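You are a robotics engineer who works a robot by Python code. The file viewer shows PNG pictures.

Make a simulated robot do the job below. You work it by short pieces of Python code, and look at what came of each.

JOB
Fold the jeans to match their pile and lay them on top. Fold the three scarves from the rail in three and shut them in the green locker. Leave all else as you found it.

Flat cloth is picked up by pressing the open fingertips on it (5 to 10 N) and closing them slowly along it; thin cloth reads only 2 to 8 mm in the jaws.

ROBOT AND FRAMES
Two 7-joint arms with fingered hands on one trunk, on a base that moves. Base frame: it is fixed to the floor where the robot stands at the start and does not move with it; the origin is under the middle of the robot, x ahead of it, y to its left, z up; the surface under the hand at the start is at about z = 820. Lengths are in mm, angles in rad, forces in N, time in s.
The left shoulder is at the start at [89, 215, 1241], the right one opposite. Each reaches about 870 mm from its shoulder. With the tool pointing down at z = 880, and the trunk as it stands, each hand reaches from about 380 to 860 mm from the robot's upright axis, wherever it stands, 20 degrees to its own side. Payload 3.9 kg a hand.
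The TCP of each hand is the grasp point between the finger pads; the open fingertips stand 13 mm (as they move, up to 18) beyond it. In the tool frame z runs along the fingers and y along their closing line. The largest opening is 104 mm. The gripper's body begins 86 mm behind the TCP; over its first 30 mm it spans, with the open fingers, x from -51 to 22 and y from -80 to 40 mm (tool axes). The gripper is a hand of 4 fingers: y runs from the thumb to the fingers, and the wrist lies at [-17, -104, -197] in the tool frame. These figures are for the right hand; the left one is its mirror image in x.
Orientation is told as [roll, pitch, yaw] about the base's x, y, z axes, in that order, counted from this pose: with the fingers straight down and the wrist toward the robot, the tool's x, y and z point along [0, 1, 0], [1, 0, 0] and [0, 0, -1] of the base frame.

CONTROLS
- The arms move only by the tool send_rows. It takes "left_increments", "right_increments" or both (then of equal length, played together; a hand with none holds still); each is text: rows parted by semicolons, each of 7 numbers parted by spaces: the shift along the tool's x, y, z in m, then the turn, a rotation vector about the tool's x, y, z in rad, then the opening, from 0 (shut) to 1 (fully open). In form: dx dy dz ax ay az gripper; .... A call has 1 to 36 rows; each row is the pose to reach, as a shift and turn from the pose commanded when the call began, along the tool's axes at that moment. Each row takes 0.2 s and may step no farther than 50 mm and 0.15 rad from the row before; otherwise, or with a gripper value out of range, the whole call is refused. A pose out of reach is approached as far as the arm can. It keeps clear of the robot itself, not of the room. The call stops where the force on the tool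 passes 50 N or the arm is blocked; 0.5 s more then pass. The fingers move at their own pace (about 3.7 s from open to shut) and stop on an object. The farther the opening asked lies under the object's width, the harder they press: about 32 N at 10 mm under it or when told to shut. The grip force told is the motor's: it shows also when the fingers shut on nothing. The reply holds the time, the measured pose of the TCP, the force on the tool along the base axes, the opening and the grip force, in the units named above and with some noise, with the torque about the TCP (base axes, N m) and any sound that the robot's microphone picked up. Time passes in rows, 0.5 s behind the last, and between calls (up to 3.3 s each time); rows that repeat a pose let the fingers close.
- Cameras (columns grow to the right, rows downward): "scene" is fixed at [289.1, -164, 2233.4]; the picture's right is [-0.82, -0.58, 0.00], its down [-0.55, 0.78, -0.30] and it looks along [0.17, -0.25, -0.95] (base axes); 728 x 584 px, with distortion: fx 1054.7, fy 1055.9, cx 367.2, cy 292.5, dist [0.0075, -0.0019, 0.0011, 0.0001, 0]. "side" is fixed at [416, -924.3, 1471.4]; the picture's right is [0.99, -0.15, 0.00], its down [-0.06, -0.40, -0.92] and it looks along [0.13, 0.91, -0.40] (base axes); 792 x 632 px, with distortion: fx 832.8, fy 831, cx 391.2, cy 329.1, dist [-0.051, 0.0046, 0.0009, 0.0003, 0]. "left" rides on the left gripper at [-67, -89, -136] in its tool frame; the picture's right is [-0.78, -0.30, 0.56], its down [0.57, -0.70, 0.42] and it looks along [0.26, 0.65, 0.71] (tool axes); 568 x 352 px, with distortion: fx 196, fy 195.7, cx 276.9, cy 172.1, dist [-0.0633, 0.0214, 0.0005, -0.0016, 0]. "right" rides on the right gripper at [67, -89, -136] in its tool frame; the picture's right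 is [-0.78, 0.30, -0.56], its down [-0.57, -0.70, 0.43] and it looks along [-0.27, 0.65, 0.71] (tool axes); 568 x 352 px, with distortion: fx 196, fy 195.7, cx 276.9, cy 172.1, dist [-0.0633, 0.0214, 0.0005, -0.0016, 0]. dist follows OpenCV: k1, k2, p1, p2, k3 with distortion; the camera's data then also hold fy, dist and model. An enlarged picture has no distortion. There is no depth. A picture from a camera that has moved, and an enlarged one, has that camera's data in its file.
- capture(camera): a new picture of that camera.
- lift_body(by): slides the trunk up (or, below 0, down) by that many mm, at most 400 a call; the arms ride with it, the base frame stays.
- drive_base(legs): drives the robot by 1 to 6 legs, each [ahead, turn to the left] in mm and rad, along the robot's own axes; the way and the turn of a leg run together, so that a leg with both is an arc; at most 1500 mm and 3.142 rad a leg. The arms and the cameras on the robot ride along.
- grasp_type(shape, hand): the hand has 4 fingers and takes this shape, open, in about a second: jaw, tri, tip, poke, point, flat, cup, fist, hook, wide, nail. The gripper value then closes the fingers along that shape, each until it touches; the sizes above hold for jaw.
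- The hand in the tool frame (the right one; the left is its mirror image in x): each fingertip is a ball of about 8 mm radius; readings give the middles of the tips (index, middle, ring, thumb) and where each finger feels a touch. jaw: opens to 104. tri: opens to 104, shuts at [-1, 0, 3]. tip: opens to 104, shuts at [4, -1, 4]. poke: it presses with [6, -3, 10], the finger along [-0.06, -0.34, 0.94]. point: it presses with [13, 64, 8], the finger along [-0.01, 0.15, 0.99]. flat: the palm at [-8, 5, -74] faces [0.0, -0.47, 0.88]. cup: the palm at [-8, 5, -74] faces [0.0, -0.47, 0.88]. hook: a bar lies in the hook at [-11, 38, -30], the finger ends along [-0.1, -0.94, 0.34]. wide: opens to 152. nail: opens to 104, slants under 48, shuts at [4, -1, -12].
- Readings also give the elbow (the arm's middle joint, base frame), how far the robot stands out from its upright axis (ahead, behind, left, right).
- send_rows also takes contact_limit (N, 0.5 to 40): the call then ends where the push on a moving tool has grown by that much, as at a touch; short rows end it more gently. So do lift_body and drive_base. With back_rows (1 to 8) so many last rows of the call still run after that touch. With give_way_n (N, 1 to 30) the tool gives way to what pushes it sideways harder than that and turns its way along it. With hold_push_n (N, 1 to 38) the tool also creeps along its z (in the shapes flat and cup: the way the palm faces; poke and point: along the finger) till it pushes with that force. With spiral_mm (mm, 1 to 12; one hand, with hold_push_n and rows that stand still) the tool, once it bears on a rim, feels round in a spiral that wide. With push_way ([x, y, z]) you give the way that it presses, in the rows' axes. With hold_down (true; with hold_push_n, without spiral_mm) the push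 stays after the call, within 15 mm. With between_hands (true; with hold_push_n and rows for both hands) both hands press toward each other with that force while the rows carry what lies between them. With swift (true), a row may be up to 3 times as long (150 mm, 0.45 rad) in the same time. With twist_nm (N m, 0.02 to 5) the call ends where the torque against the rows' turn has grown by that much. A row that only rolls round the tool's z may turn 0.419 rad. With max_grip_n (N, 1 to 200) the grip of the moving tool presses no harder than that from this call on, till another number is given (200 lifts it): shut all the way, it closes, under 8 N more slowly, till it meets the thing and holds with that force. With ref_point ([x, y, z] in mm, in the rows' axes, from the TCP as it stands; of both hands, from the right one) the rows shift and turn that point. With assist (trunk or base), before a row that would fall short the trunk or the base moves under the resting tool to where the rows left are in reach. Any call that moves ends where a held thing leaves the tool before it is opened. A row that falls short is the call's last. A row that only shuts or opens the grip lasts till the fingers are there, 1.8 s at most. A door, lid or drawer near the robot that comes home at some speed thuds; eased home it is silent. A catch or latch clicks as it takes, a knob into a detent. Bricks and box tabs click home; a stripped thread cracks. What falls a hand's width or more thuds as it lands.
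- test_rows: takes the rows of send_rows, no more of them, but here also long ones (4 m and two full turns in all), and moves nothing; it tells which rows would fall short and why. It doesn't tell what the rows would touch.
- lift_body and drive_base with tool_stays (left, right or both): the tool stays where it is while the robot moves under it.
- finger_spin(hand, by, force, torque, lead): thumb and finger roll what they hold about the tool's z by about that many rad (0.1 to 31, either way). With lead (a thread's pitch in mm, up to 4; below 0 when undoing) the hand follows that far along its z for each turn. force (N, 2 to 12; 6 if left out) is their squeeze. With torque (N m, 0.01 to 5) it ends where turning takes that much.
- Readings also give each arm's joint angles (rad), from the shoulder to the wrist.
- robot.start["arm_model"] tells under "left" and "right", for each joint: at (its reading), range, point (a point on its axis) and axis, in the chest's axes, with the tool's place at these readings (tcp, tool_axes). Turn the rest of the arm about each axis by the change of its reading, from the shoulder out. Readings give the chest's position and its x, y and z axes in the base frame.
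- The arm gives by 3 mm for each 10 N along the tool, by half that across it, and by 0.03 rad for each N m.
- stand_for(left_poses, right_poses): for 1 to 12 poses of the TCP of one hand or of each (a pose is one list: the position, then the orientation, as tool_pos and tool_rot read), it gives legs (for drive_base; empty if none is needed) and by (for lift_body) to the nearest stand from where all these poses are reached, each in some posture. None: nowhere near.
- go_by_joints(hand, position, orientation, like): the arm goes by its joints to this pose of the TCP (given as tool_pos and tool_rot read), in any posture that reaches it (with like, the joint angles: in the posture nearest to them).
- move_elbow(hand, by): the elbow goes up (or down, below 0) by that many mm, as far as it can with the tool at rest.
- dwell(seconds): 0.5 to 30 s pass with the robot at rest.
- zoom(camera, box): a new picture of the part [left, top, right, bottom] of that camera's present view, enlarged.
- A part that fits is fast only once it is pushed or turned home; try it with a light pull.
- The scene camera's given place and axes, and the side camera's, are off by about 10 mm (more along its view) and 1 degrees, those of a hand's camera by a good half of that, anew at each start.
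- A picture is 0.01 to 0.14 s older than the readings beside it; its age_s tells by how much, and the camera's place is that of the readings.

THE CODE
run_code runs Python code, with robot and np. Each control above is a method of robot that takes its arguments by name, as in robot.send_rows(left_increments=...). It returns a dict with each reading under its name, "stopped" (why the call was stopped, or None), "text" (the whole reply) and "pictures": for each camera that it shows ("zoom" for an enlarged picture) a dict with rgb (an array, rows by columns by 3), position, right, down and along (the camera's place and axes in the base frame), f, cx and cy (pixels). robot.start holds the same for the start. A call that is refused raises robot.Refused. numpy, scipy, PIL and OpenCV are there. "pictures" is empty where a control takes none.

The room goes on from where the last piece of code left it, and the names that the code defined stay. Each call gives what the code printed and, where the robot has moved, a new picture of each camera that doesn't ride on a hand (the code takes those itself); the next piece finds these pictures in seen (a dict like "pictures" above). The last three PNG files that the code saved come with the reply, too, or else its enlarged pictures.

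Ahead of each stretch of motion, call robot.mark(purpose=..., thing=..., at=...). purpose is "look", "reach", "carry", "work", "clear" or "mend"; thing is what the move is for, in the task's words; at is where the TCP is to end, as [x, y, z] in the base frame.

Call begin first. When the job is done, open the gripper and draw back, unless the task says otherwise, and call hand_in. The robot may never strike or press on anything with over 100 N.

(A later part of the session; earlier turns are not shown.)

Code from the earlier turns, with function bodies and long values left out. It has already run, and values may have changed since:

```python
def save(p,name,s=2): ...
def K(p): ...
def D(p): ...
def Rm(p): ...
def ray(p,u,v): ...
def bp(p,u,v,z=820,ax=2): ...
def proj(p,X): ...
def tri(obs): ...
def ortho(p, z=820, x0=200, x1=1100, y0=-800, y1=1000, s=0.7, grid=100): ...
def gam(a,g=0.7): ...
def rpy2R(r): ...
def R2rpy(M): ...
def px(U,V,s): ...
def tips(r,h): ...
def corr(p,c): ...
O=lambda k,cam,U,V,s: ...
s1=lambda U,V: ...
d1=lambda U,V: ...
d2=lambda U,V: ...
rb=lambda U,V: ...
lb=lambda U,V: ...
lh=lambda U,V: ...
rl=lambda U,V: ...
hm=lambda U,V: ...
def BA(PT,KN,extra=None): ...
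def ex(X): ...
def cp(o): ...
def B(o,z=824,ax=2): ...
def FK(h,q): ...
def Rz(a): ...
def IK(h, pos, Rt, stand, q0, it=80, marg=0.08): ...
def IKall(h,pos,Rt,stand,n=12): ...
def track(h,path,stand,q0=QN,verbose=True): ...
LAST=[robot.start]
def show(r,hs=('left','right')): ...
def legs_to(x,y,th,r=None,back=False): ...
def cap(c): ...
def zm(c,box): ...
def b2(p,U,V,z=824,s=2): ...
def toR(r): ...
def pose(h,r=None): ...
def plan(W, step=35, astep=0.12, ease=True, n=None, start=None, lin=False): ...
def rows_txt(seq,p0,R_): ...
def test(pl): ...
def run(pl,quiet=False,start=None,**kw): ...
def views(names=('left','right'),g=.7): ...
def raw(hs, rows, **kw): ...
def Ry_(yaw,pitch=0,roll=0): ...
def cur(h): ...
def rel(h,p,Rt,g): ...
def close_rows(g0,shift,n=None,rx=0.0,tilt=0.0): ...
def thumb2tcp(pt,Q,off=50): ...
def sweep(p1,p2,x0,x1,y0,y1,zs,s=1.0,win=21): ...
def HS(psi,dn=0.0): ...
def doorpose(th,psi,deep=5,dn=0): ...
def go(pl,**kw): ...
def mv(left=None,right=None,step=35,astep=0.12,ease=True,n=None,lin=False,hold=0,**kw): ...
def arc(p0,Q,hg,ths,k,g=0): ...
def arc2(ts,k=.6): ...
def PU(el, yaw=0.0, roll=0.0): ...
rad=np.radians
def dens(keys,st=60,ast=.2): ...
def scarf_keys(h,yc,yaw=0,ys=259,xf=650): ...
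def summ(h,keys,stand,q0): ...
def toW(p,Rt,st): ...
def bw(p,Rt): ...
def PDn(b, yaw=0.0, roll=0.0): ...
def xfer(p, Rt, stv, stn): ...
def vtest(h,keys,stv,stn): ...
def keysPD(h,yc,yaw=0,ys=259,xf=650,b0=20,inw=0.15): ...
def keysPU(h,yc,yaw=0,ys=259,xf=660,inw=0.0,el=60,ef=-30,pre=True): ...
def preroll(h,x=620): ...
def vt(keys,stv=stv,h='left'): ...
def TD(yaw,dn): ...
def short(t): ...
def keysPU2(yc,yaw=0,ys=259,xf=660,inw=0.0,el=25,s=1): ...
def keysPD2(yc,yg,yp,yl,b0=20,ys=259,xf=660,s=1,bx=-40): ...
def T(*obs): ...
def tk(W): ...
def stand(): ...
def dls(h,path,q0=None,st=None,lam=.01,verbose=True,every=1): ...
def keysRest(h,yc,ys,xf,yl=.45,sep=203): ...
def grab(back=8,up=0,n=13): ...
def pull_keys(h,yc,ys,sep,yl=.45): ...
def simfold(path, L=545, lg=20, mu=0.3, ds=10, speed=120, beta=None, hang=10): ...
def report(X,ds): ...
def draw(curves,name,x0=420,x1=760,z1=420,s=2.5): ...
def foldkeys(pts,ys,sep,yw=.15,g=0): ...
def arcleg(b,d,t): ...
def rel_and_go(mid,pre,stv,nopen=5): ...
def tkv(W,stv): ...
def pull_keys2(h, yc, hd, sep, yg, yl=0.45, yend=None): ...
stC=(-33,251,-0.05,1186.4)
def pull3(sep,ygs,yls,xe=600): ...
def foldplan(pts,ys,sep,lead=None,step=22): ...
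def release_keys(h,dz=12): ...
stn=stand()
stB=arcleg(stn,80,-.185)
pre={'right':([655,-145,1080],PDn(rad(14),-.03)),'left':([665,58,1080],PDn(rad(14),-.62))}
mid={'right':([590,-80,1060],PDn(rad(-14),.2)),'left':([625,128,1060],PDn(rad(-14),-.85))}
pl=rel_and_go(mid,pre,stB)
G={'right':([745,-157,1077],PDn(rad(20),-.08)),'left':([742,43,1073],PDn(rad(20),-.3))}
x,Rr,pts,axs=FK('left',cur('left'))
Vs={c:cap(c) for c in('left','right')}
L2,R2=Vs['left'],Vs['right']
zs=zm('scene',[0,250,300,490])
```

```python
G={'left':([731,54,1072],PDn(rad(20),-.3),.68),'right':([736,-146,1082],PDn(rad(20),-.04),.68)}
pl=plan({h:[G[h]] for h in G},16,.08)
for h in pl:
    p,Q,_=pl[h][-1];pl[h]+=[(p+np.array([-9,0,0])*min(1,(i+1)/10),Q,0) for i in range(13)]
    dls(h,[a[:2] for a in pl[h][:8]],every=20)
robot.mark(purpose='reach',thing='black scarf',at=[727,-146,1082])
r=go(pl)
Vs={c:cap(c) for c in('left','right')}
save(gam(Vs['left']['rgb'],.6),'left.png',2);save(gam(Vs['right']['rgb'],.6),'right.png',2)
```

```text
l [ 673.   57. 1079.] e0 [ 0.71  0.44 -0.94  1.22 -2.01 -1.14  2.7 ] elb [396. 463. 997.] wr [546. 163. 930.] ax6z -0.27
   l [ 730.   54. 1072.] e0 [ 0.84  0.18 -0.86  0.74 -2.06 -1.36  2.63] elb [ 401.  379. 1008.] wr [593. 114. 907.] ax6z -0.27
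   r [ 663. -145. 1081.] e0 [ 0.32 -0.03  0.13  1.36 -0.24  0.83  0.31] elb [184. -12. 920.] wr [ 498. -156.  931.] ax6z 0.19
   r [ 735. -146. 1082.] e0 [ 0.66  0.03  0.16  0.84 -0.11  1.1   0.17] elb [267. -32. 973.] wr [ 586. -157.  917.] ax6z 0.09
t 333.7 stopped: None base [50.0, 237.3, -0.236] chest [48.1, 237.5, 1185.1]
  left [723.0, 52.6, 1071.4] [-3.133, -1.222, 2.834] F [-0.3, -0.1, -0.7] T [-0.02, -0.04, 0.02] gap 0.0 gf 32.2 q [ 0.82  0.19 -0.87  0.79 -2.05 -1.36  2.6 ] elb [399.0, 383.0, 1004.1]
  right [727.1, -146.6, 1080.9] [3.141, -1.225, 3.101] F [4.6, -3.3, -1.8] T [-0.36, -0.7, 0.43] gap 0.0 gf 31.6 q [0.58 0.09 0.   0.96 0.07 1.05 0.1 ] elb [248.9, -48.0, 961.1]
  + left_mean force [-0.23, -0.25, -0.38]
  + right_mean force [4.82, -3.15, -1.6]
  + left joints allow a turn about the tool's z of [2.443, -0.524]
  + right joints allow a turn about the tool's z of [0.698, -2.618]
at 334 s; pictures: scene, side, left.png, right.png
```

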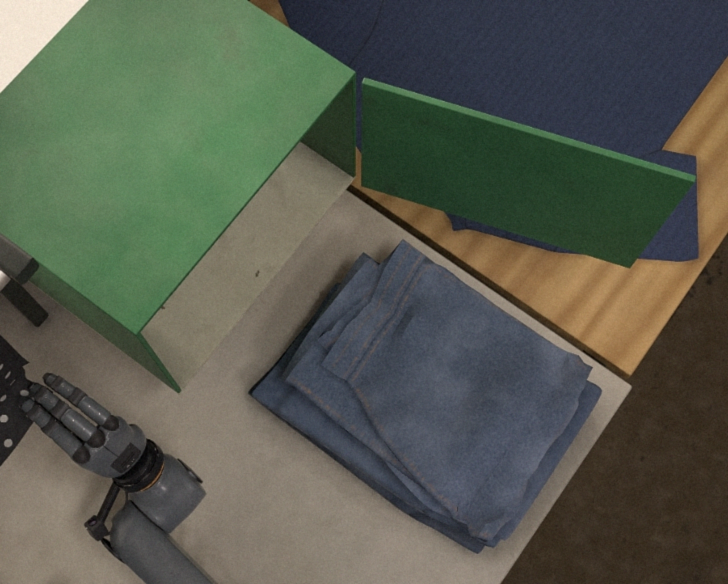

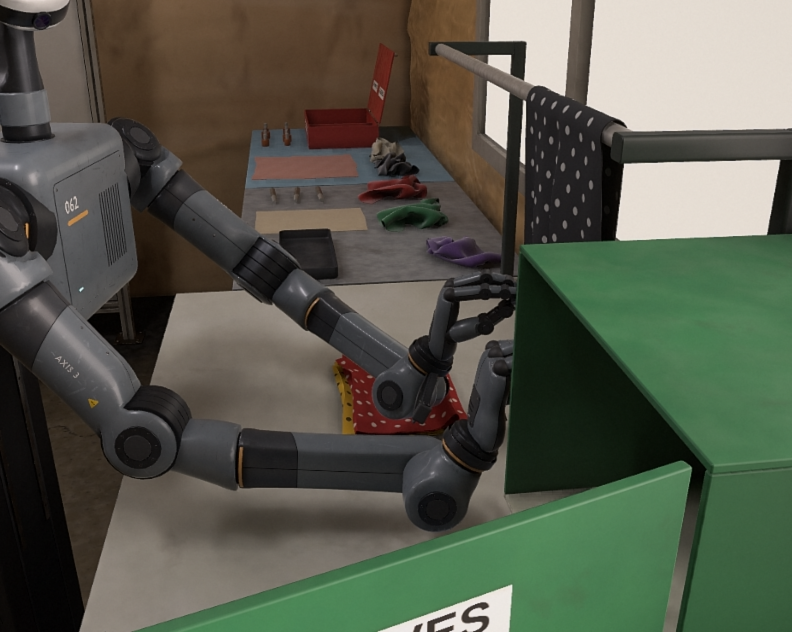

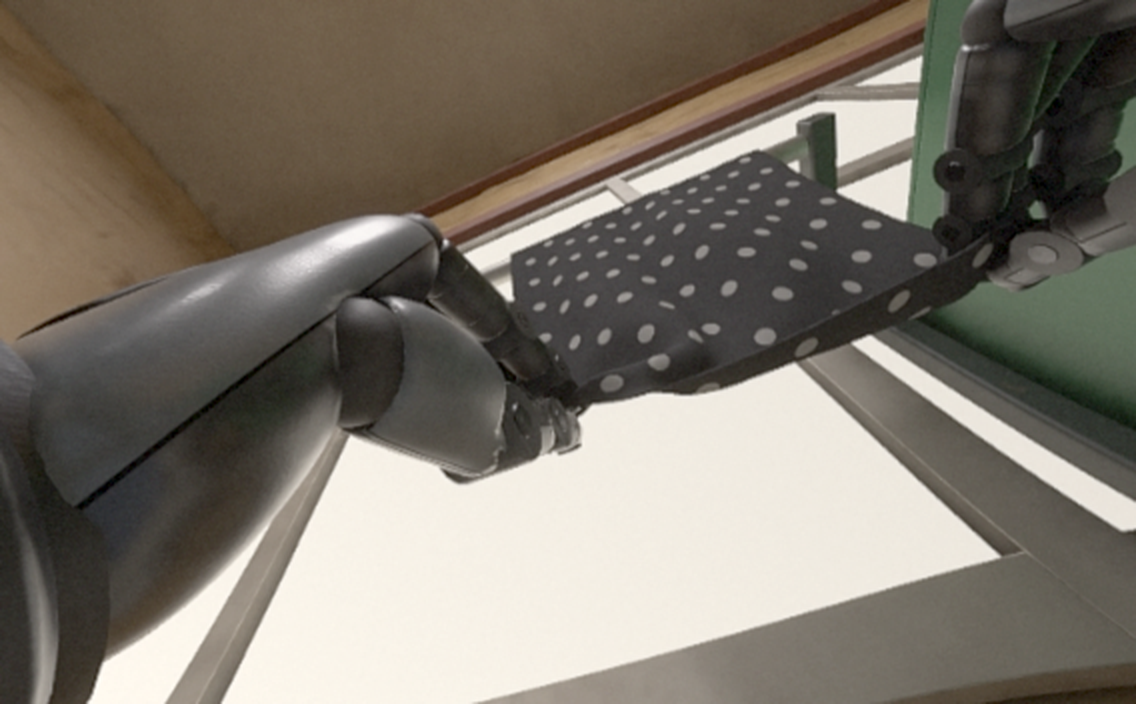

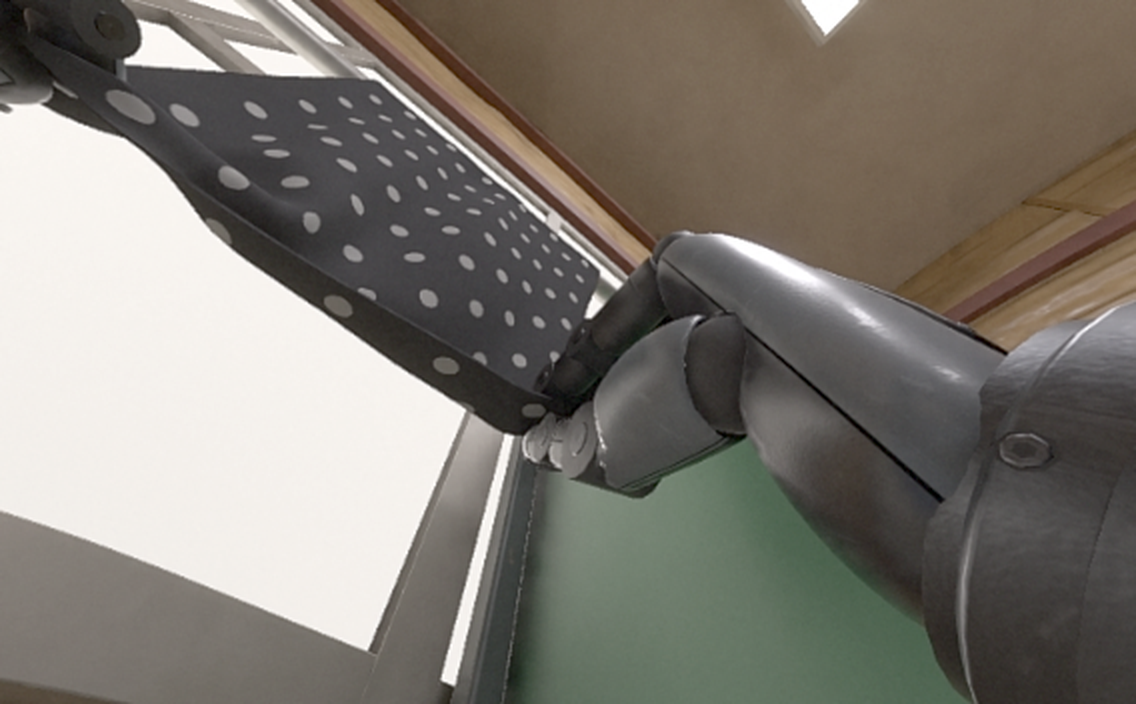

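```python
z1=zm('right',[0,0,160,130]);save(gam(z1['rgb'],.5),'z1.png',2.2)
z2=zm('left',[250,140,410,240]);save(gam(z2['rgb'],.5),'z2.png',2.2)
z3=zm('side',[460,250,560,330]);save(gam(z3['rgb'],.5),'z3.png',1.3)
print(LAST[0]['left_fingertips'],LAST[0]['right_fingertips'])
```

```text
[[-7.1, 4.3, 5.1], [10.9, 1.8, 5.7], [29.2, 0.5, 0.0], [0.1, -7.9, 3.1]] [[7.1, 2.2, 3.7], [-11.1, 2.8, 4.7], [-29.6, 0.2, 0.2], [-2.1, -9.3, 2.4]]
at 334 s; pictures: z1.png, z2.png, z3.png
```

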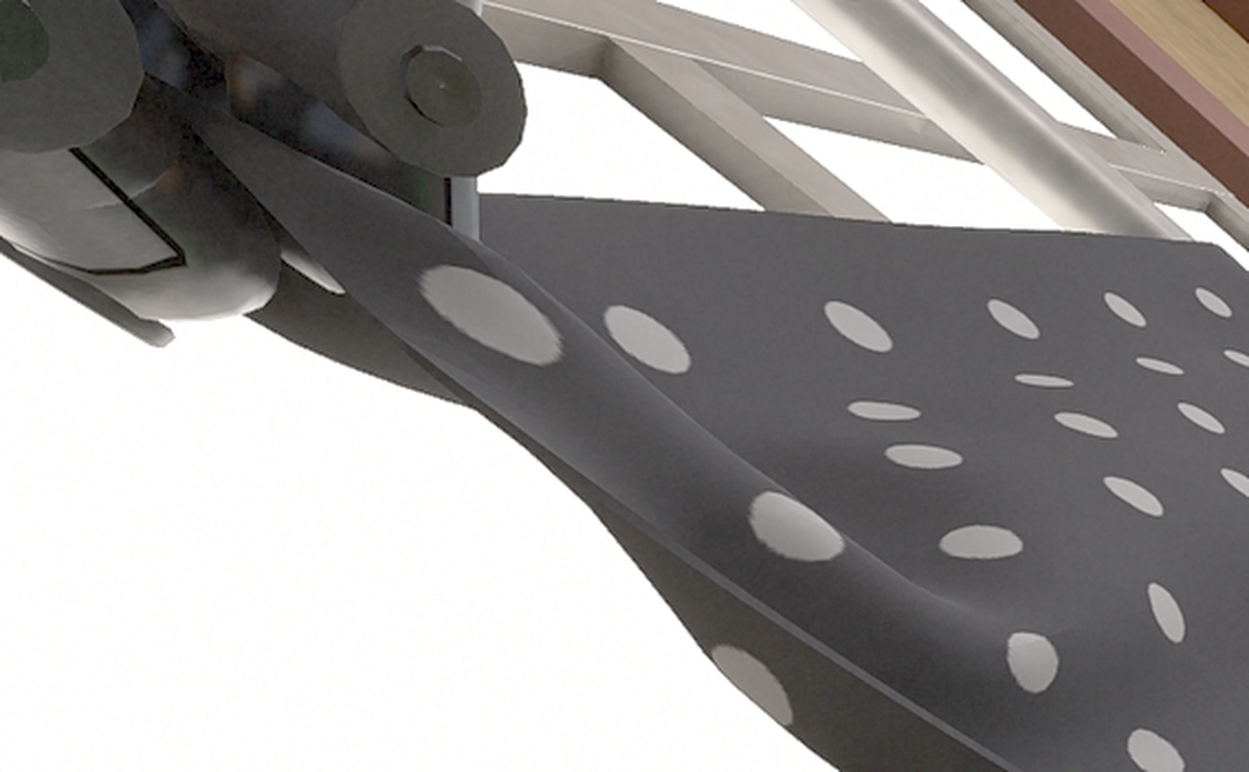

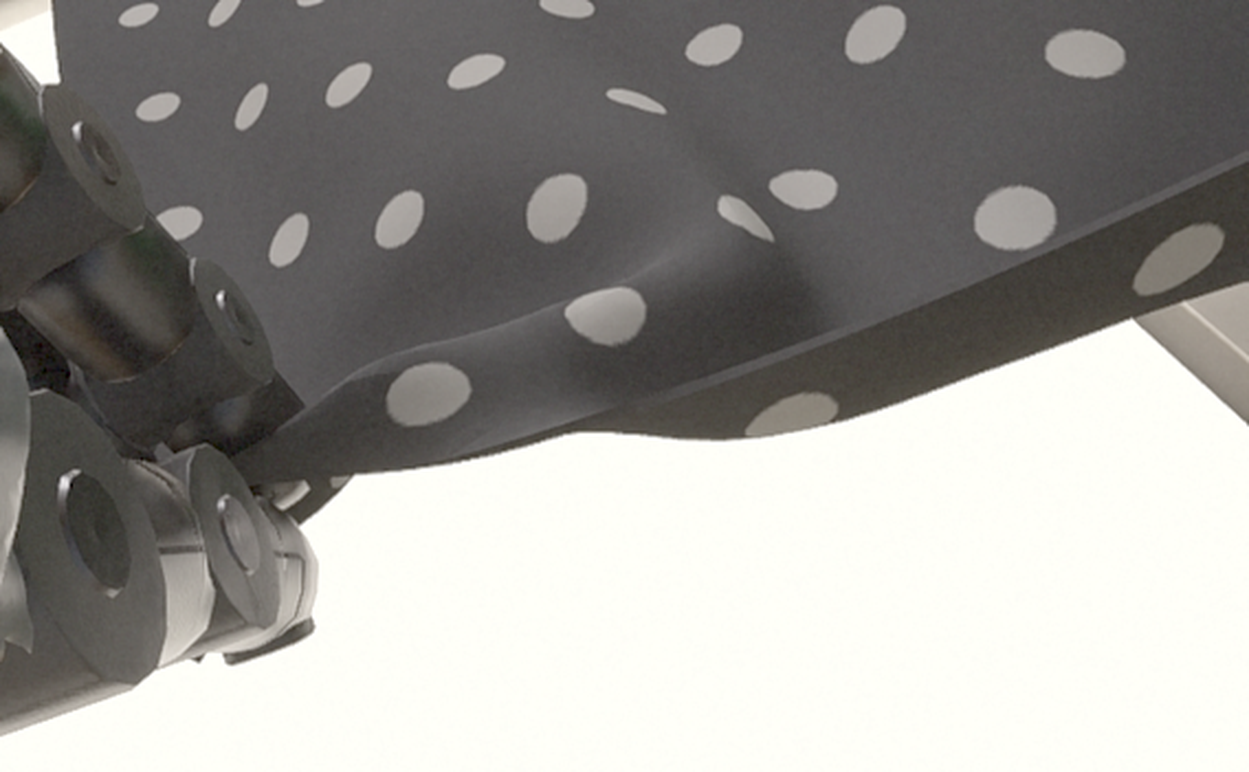

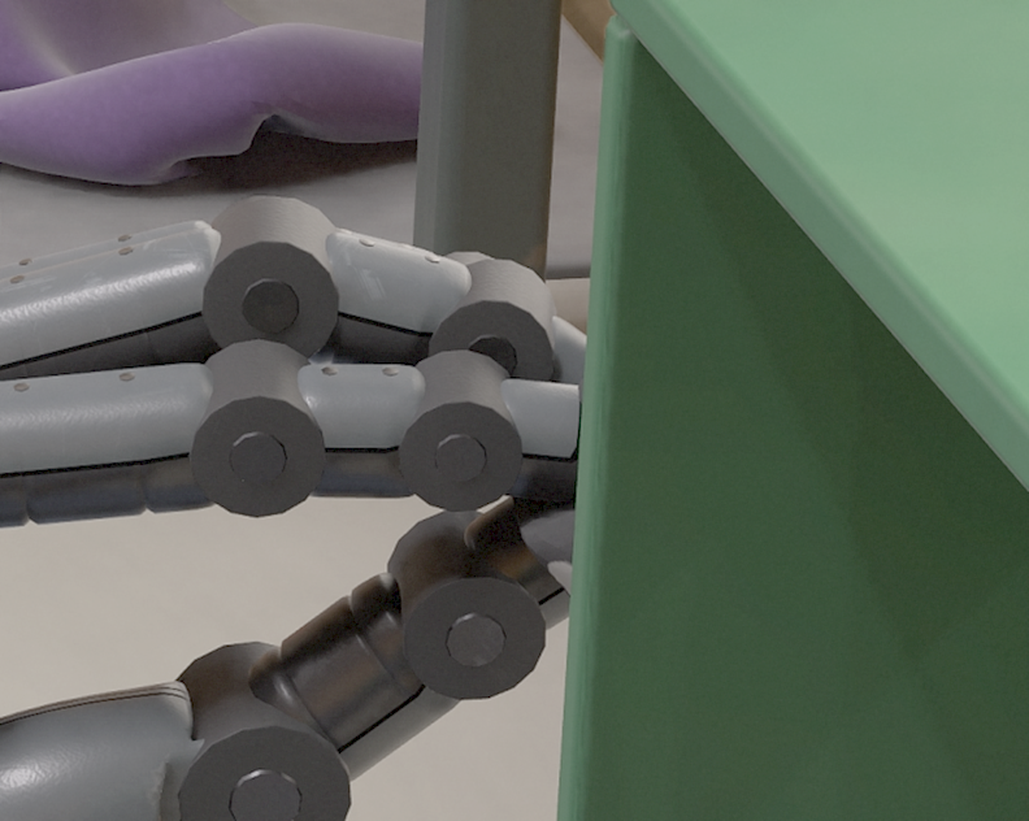

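```python
pl=pull3(198,{'left':-.4,'right':.05},{'left':-.55,'right':.16})
print(len(pl['left']),[pl[h][-1][0].round() for h in pl])
robot.mark(purpose='carry',thing='black scarf',at=pl['right'][-1][0].round().tolist())
r=go(pl)
if r and not r['stopped']:
    print(tkv(foldkeys([(668,1368,-28),(484,1194,-60),(700,1005,-50),(538,860,-58)],256,198),stC))
```

```text
33 [array([ 689.,  223., 1430.]), array([ 653.,   28., 1430.])]
t 341.0 stopped: None base [50.0, 237.3, -0.236] chest [48.5, 237.7, 1184.1]
  left [688.8, 221.4, 1429.6] [0.007, -1.216, -0.342] F [0.0, -0.2, -0.4] T [-0.01, -0.04, 0.03] gap 0.0 gf 32.3 q [ 1.03  0.74 -0.34  2.06  0.03 -1.12  0.86] elb [454.0, 514.0, 1120.0]
  right [651.7, 28.8, 1430.6] [0.014, -1.227, -0.049] F [2.6, -2.1, -0.3] T [-0.04, -0.09, 0.4] gap 0.0 gf 31.8 q [ 1.07  0.4  -0.31  1.96 -0.09 -1.1   0.67] elb [329.9, -109.1, 1092.0]
  + left joints allow a turn about the tool's z of [4.189, -1.222]
  + right joints allow a turn about the tool's z of [1.047, -4.189]
every row is in reach
left
at 341 s; pictures: scene, side
```

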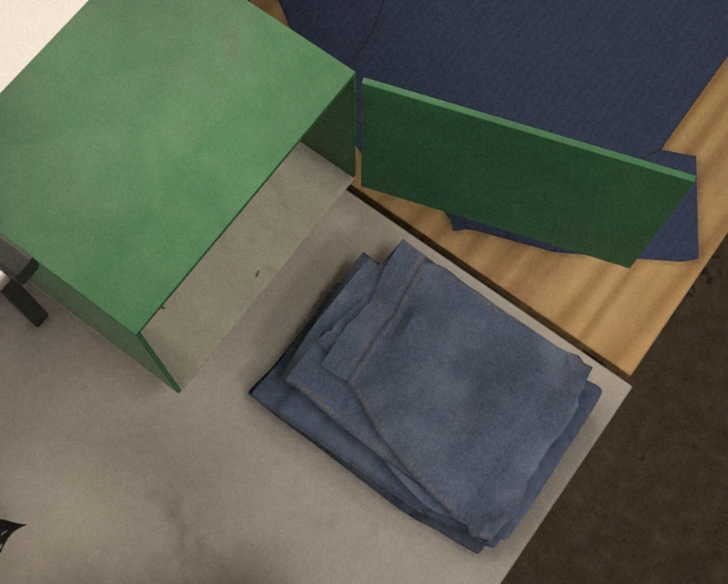

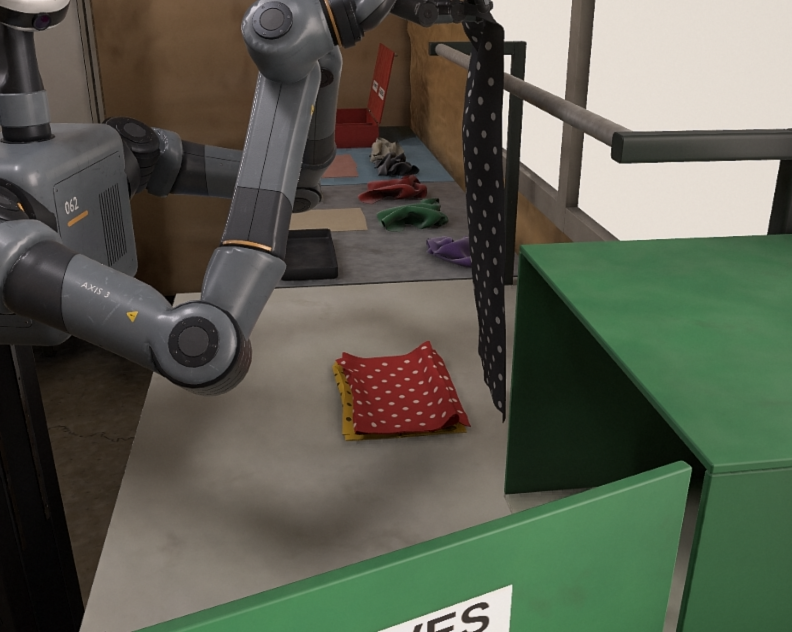

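```python
robot.mark(purpose='carry',thing='black scarf',at=[600,156,1430])
r=show(robot.drive_base(legs=[[-83,.186]]))
```

```text
t 343.0 stopped: None base [-37.5, 253.1, -0.054] chest [-33.8, 248.5, 1184.4]
  left [598.6, 351.3, 1429.4] [0.017, -1.218, -0.164] F [-0.6, -0.9, -0.2] T [0.01, 0.01, 0.14] gap 0.0 gf 31.7 q [ 1.03  0.74 -0.34  2.06  0.02 -1.12  0.85] elb [311.0, 596.2, 1120.0]
  right [598.4, 155.0, 1429.5] [0.005, -1.225, 0.145] F [3.0, -1.2, -0.7] T [0.0, -0.11, 0.33] gap 0.0 gf 31.7 q [ 1.07  0.4  -0.31  1.96 -0.09 -1.09  0.67] elb [306.1, -40.0, 1093.1]
at 343 s; pictures: scene, side
```

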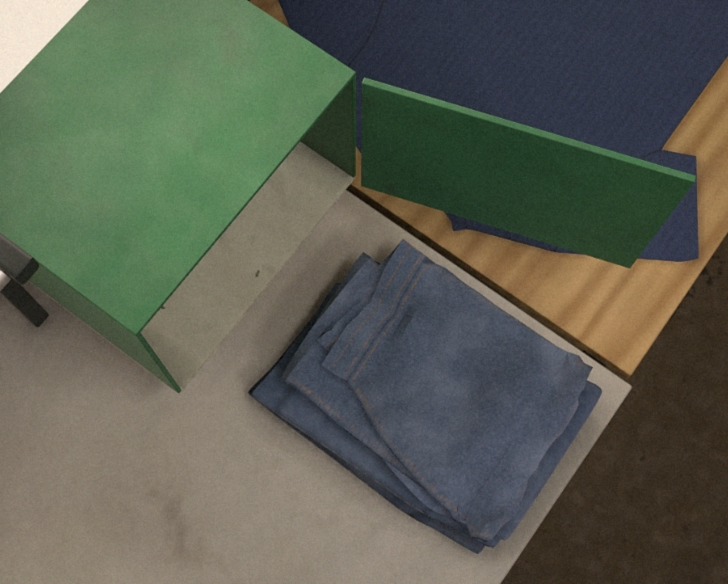

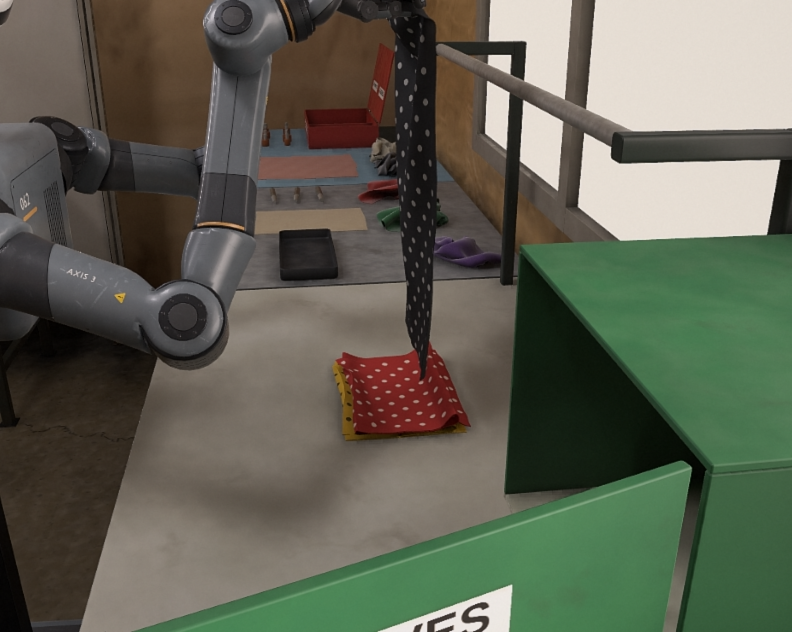

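```python
zs=zm('side',[300,260,530,444]);save(gam(zs['rgb'],.7),'zs.png',1.6)
Vs={c:cap(c) for c in('left','right')}
save(gam(Vs['left']['rgb'],.55),'left.png',2);save(gam(Vs['right']['rgb'],.55),'right.png',2)
```

```text
at 346 s; pictures: zs.png, left.png, right.png
```

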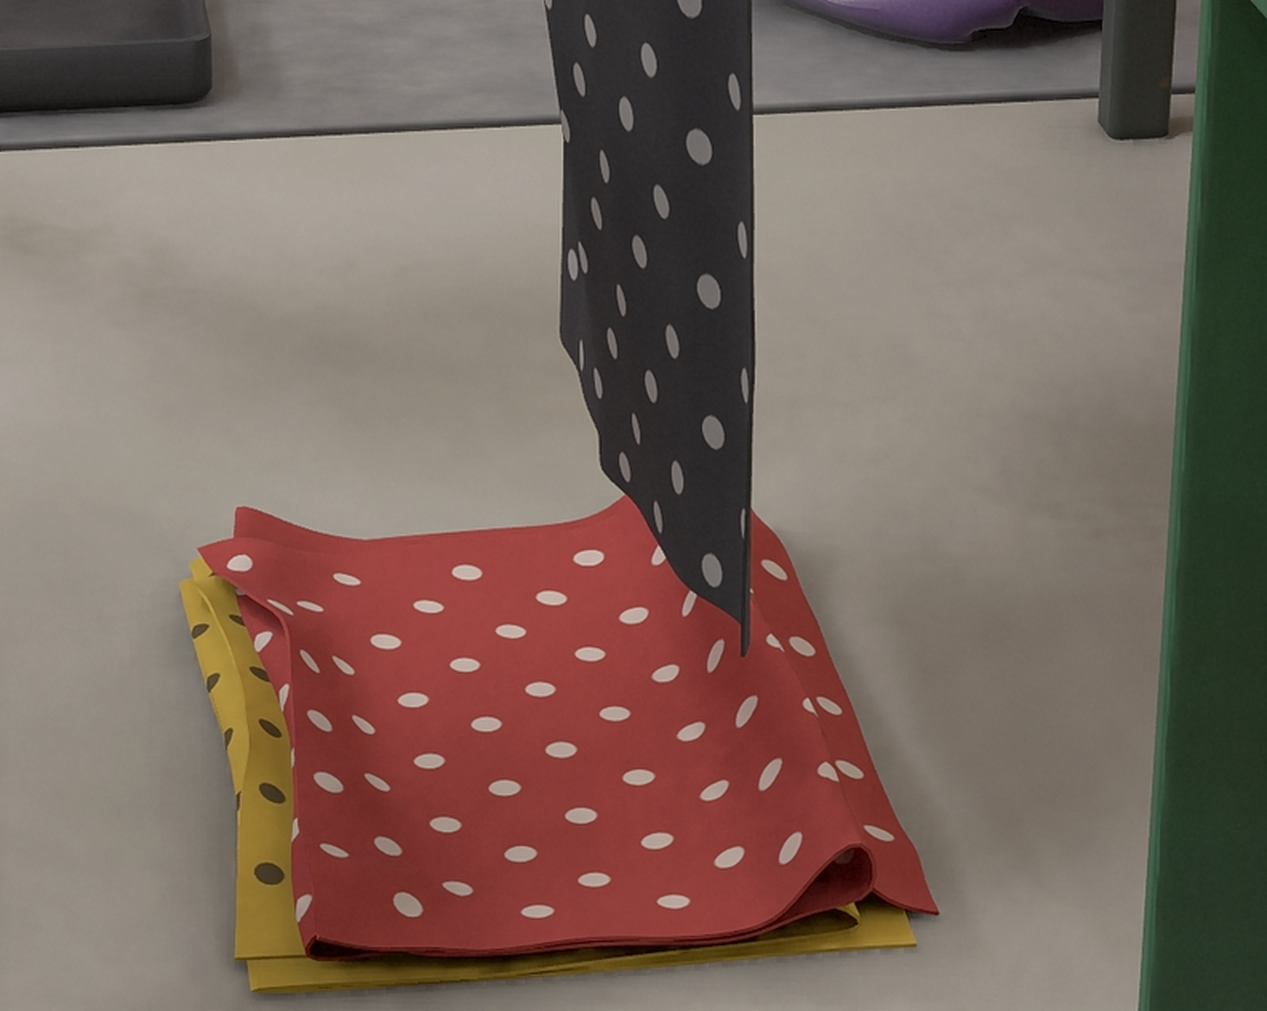

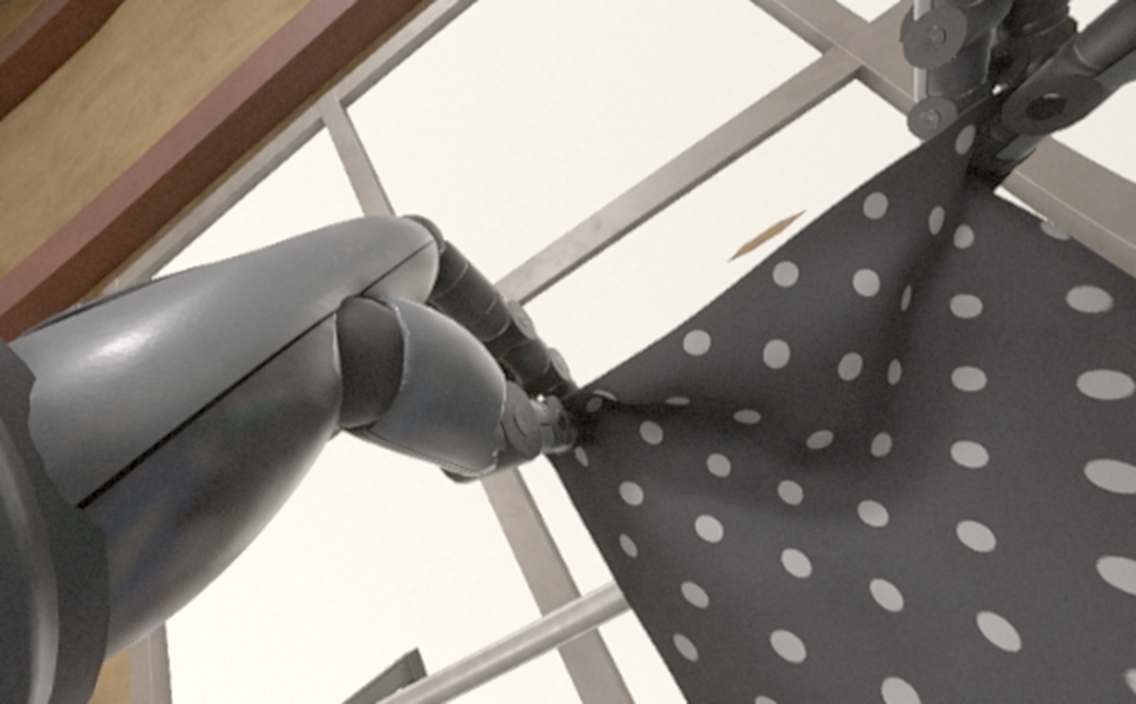

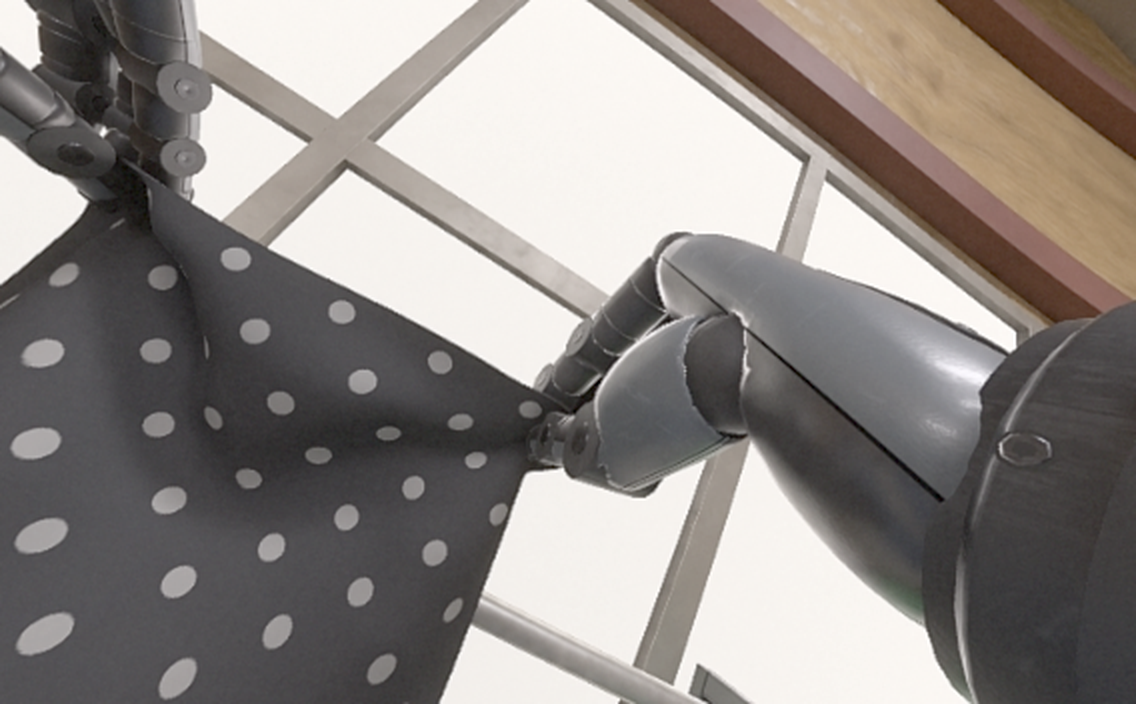

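```python
for y0 in(120,127,134): print(y0,'near bottom',bp(zs,*px(745,656,1.6),y0,1).round(0),'far bottom',bp(zs,*px(561,340,1.6),y0+243,1).round(0))
print('ridge',bp(zs,*px(855,845,1.6),128,1).round(0),'near loop',bp(zs,*px(315,937,1.6),128,1).round(0),'far side',bp(zs,*px(240,507,1.6),378,1).round(0),bp(zs,*px(200,548,1.6),845).round(0))
for a,b in (((697,342),(255,331)),((785,274),(342,312)),((875,205),(440,362)),((652,432),(156,350)),((668,620),(40,535))):
    pass
L2,R2=Vs['left'],Vs['right']
for a,b in (((697,342),(235,259)),((785,274),(342,312)),((875,205),(440,362)),((964,139),(530,409))): print(T((L2,*a,2),(R2,*b,2)))
```

```text
120 near bottom [630. 120. 920.] far bottom [619. 363. 908.]
127 near bottom [631. 127. 916.] far bottom [620. 370. 905.]
134 near bottom [633. 134. 913.] far bottom [621. 377. 901.]
ridge [663. 128. 856.] near loop [515. 128. 840.] far side [518. 378. 850.] [504. 361. 845.]
(array([ 583. ,  289.9, 1418.3]), [0.3, 0.3])
(array([ 586. ,  250.1, 1422.4]), [0.2, 0.2])
(array([ 587.9,  209.5, 1426. ]), [0.3, 0.3])
(array([ 593.3,  168.1, 1429.7]), [0.4, 0.4])
at 346 s; pictures: none, as the robot has not moved
```

```python
def foldkeys(pts,ys,sep,yw=.15,g=0):
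    return {h:[(np.array([x,ys+s*sep/2,z])+(np.array(LOFF) if h=='left' else 0),PDn(rad(b),-s*yw),g) for x,z,b in pts] for h,s in(('left',1),('right',-1))}
LOFF=[0,0,10]
pl=foldplan([(651,1358,-32),(626,1339,-36),(483,1203,-60),(484,1185,-60),(696,1017,-50),(697,1003,-50)],256,203,lead=(661,1388,-28))
print(len(pl['left']))
robot.mark(purpose='work',thing='black scarf',at=[697,155,1003])
r=go(pl)
zs=zm('side',[320,270,540,446]);save(gam(zs['rgb'],.6),'zs.png',1.6)
Vs={c:cap(c) for c in('left','right')}
save(gam(Vs['left']['rgb'],.55),'left.png',2);save(gam(Vs['right']['rgb'],.55),'right.png',2)
```

```text
35
t 353.9 stopped: None base [-37.4, 253.1, -0.054] chest [-35.2, 248.8, 1184.2]
  left [696.5, 357.8, 1013.7] [0.003, -0.7, -0.15] F [0.1, -0.5, -0.3] T [0.04, -0.03, 0.06] gap 0.0 gf 31.8 q [ 0.48  0.44 -0.44  1.73 -0.16 -0.79  0.76] elb [214.9, 559.9, 962.1]
  right [696.0, 155.7, 1003.5] [-0.005, -0.696, 0.15] F [1.2, -0.8, 0.7] T [0.02, 0.17, 0.2] gap 0.0 gf 31.4 q [ 0.57  0.32 -0.54  1.6  -0.22 -0.75  0.78] elb [208.9, -44.0, 964.0]
  + left joints allow a turn about the tool's z of [1.047, -1.745]
  + right joints allow a turn about the tool's z of [1.047, -1.047]
at 354 s; pictures: scene, side, zs.png, left.png, right.png
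```

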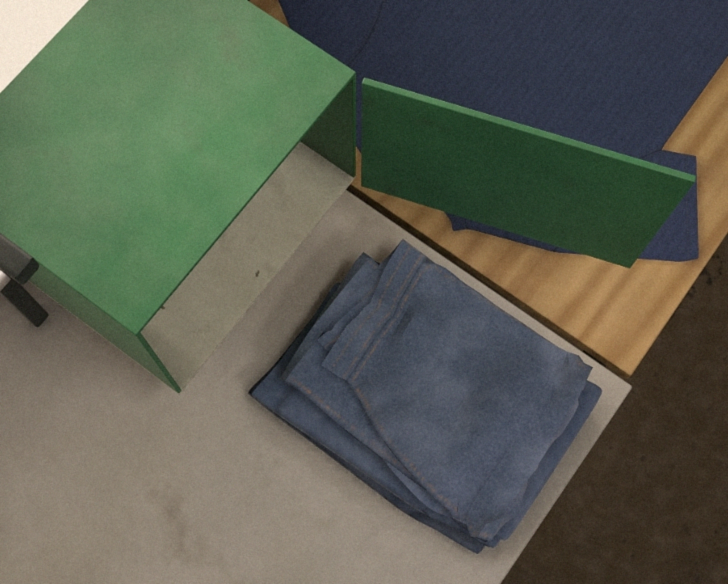

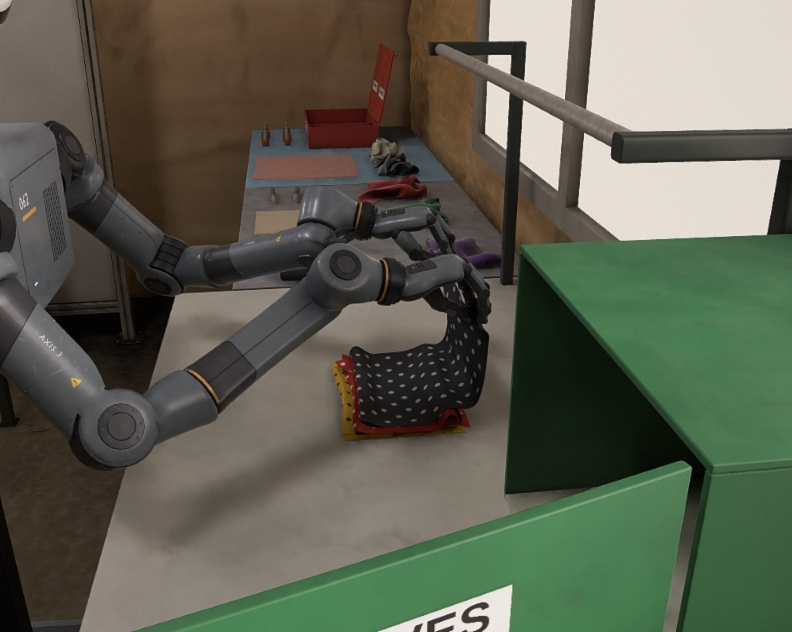

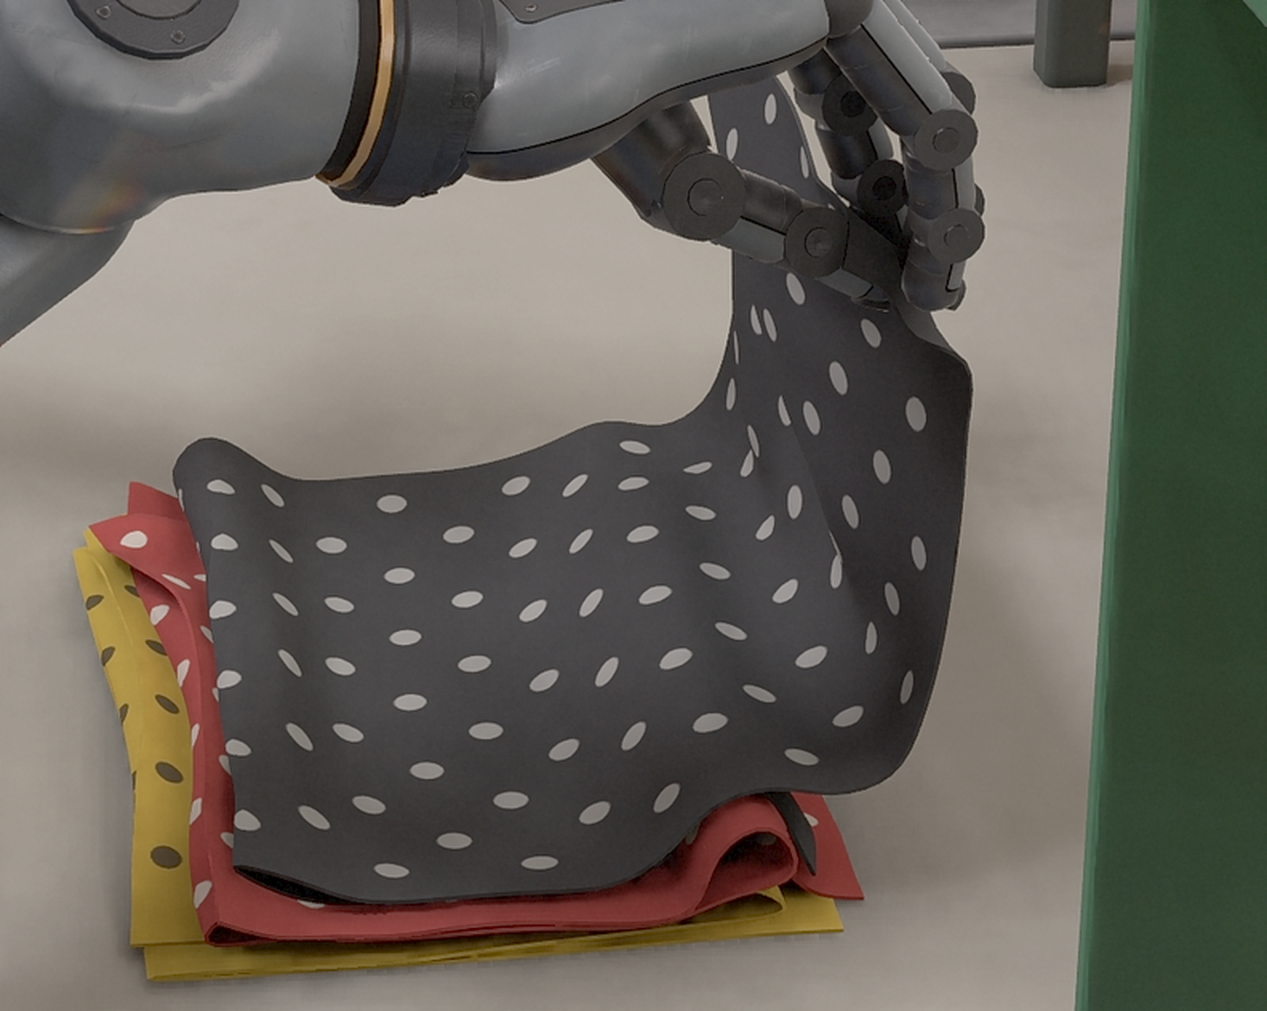

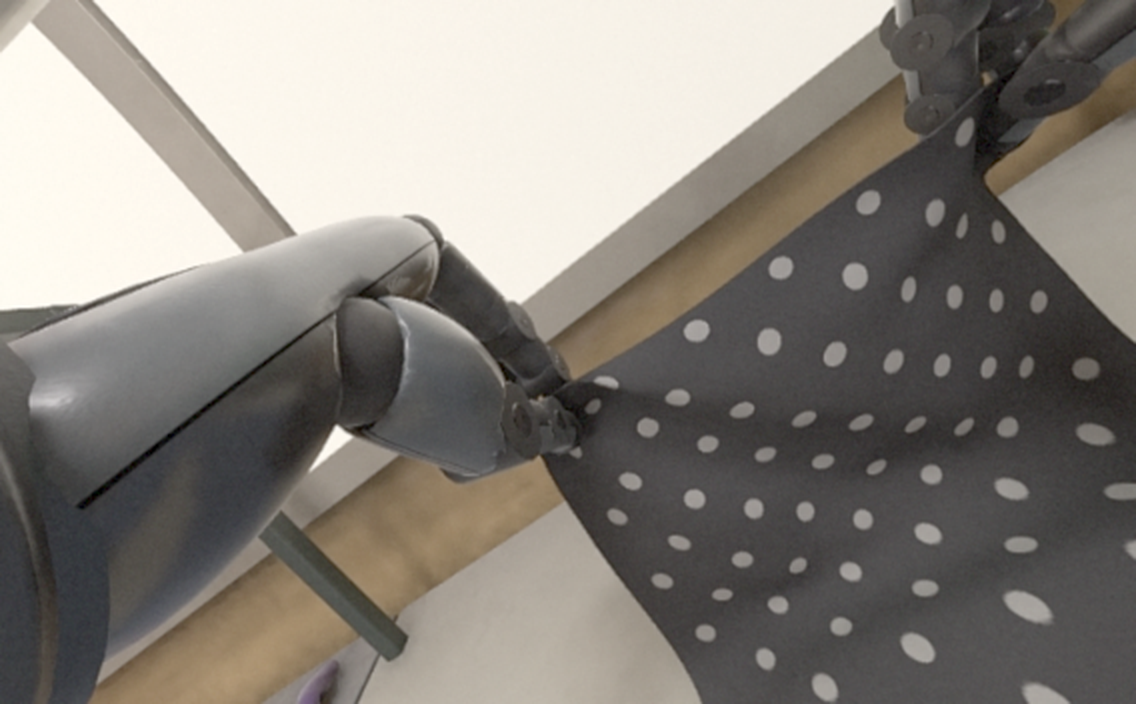

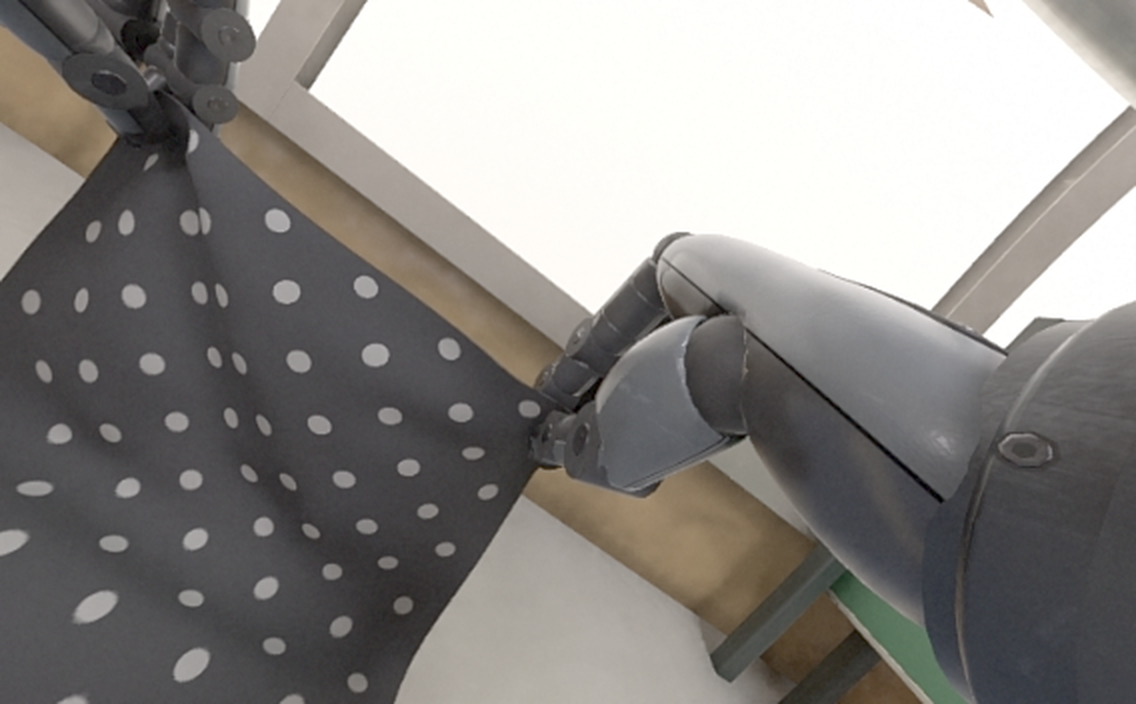

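```python
print(bp(zs,*px(480,898,1.6),837).round(0),bp(zs,*px(400,478,1.6),837).round(0),bp(zs,*px(480,938,1.6),833).round(0))
pts_=((815,872),(795,820),(760,797),(700,825),(640,880),(480,899),(330,902),(275,892),(235,867),(290,875),(350,898),(600,888),(670,855),(720,805),(770,792),(850,793),(900,765),(935,680),(958,550),(971,375),(940,345),(850,230))
for y0 in(140,):
    pr=np.array([bp(zs,*px(u,v,1.6),y0,1) for u,v in pts_]);print(np.c_[pr.round(0),np.r_[0,np.linalg.norm(np.diff(pr,axis=0),axis=1).cumsum().round(0)]])
print(bp(zs,*px(174,470,1.6),852).round(0))
```

```text
[585. 135. 837.] [601. 389. 837.] [583. 122. 833.]
[[ 676.  140.  834.    0.]
 [ 670.  140.  850.   17.]
 [ 660.  140.  858.   30.]
 [ 644.  140.  851.   47.]
 [ 629.  140.  836.   69.]
 [ 586.  140.  834.  111.]
 [ 547.  140.  836.  151.]
 [ 532.  140.  840.  166.]
 [ 522.  140.  849.  179.]
 [ 536.  140.  845.  194.]
 [ 552.  140.  837.  212.]
 [ 618.  140.  834.  278.]
 [ 637.  140.  842.  298.]
 [ 650.  140.  856.  317.]
 [ 663.  140.  859.  331.]
 [ 684.  140.  857.  352.]
 [ 698.  140.  864.  367.]
 [ 706.  140.  889.  393.]
 [ 710.  140.  926.  431.]
 [ 712.  140.  975.  480.]
 [ 703.  140.  984.  493.]
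 [ 679.  140. 1017.  534.]]
[530. 374. 852.]
at 354 s; pictures: none, as the robot has not moved
```

```python
W=foldkeys([(694,992,-50),(628,935,-54),(556,866,-58)],260,205)
W['left'][1]=(W['left'][1][0]+[-6,0,-3],)+W['left'][1][1:];W['left'][2]=(W['left'][2][0]+[-6,0,-5],)+W['left'][2][1:]
robot.mark(purpose='work',thing='black scarf',at=[556,158,866])
r=go(plan(W,20,.1))
zs=zm('side',[310,320,490,464]);save(gam(zs['rgb'],.6),'zs.png',1.6)
Vs={c:cap(c) for c in('left','right')}
save(gam(Vs['left']['rgb'],.55),'left.png',2);save(gam(Vs['right']['rgb'],.55),'right.png',2)
```

```text
t 356.8 stopped: None base [-37.4, 253.1, -0.054] chest [-35.2, 248.8, 1183.9]
  left [549.5, 362.6, 871.3] [0.0, -0.562, -0.154] F [0.2, -0.7, -0.4] T [0.0, -0.03, -0.03] gap 0.0 gf 31.7 q [-0.03  0.44 -0.52  1.99 -0.41 -0.73  0.83] elb [66.0, 576.0, 915.0]
  right [556.0, 157.3, 866.3] [0.002, -0.565, 0.155] F [0.9, 0.5, 0.6] T [0.03, 0.12, 0.12] gap 0.0 gf 31.4 q [ 0.1   0.36 -0.65  1.87 -0.45 -0.73  0.86] elb [75.9, -63.0, 911.0]
  + left joints allow a turn about the tool's z of [1.222, -0.873]
  + right joints allow a turn about the tool's z of [0.698, -4.538]
at 357 s; pictures: scene, side, zs.png, left.png, right.png
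```

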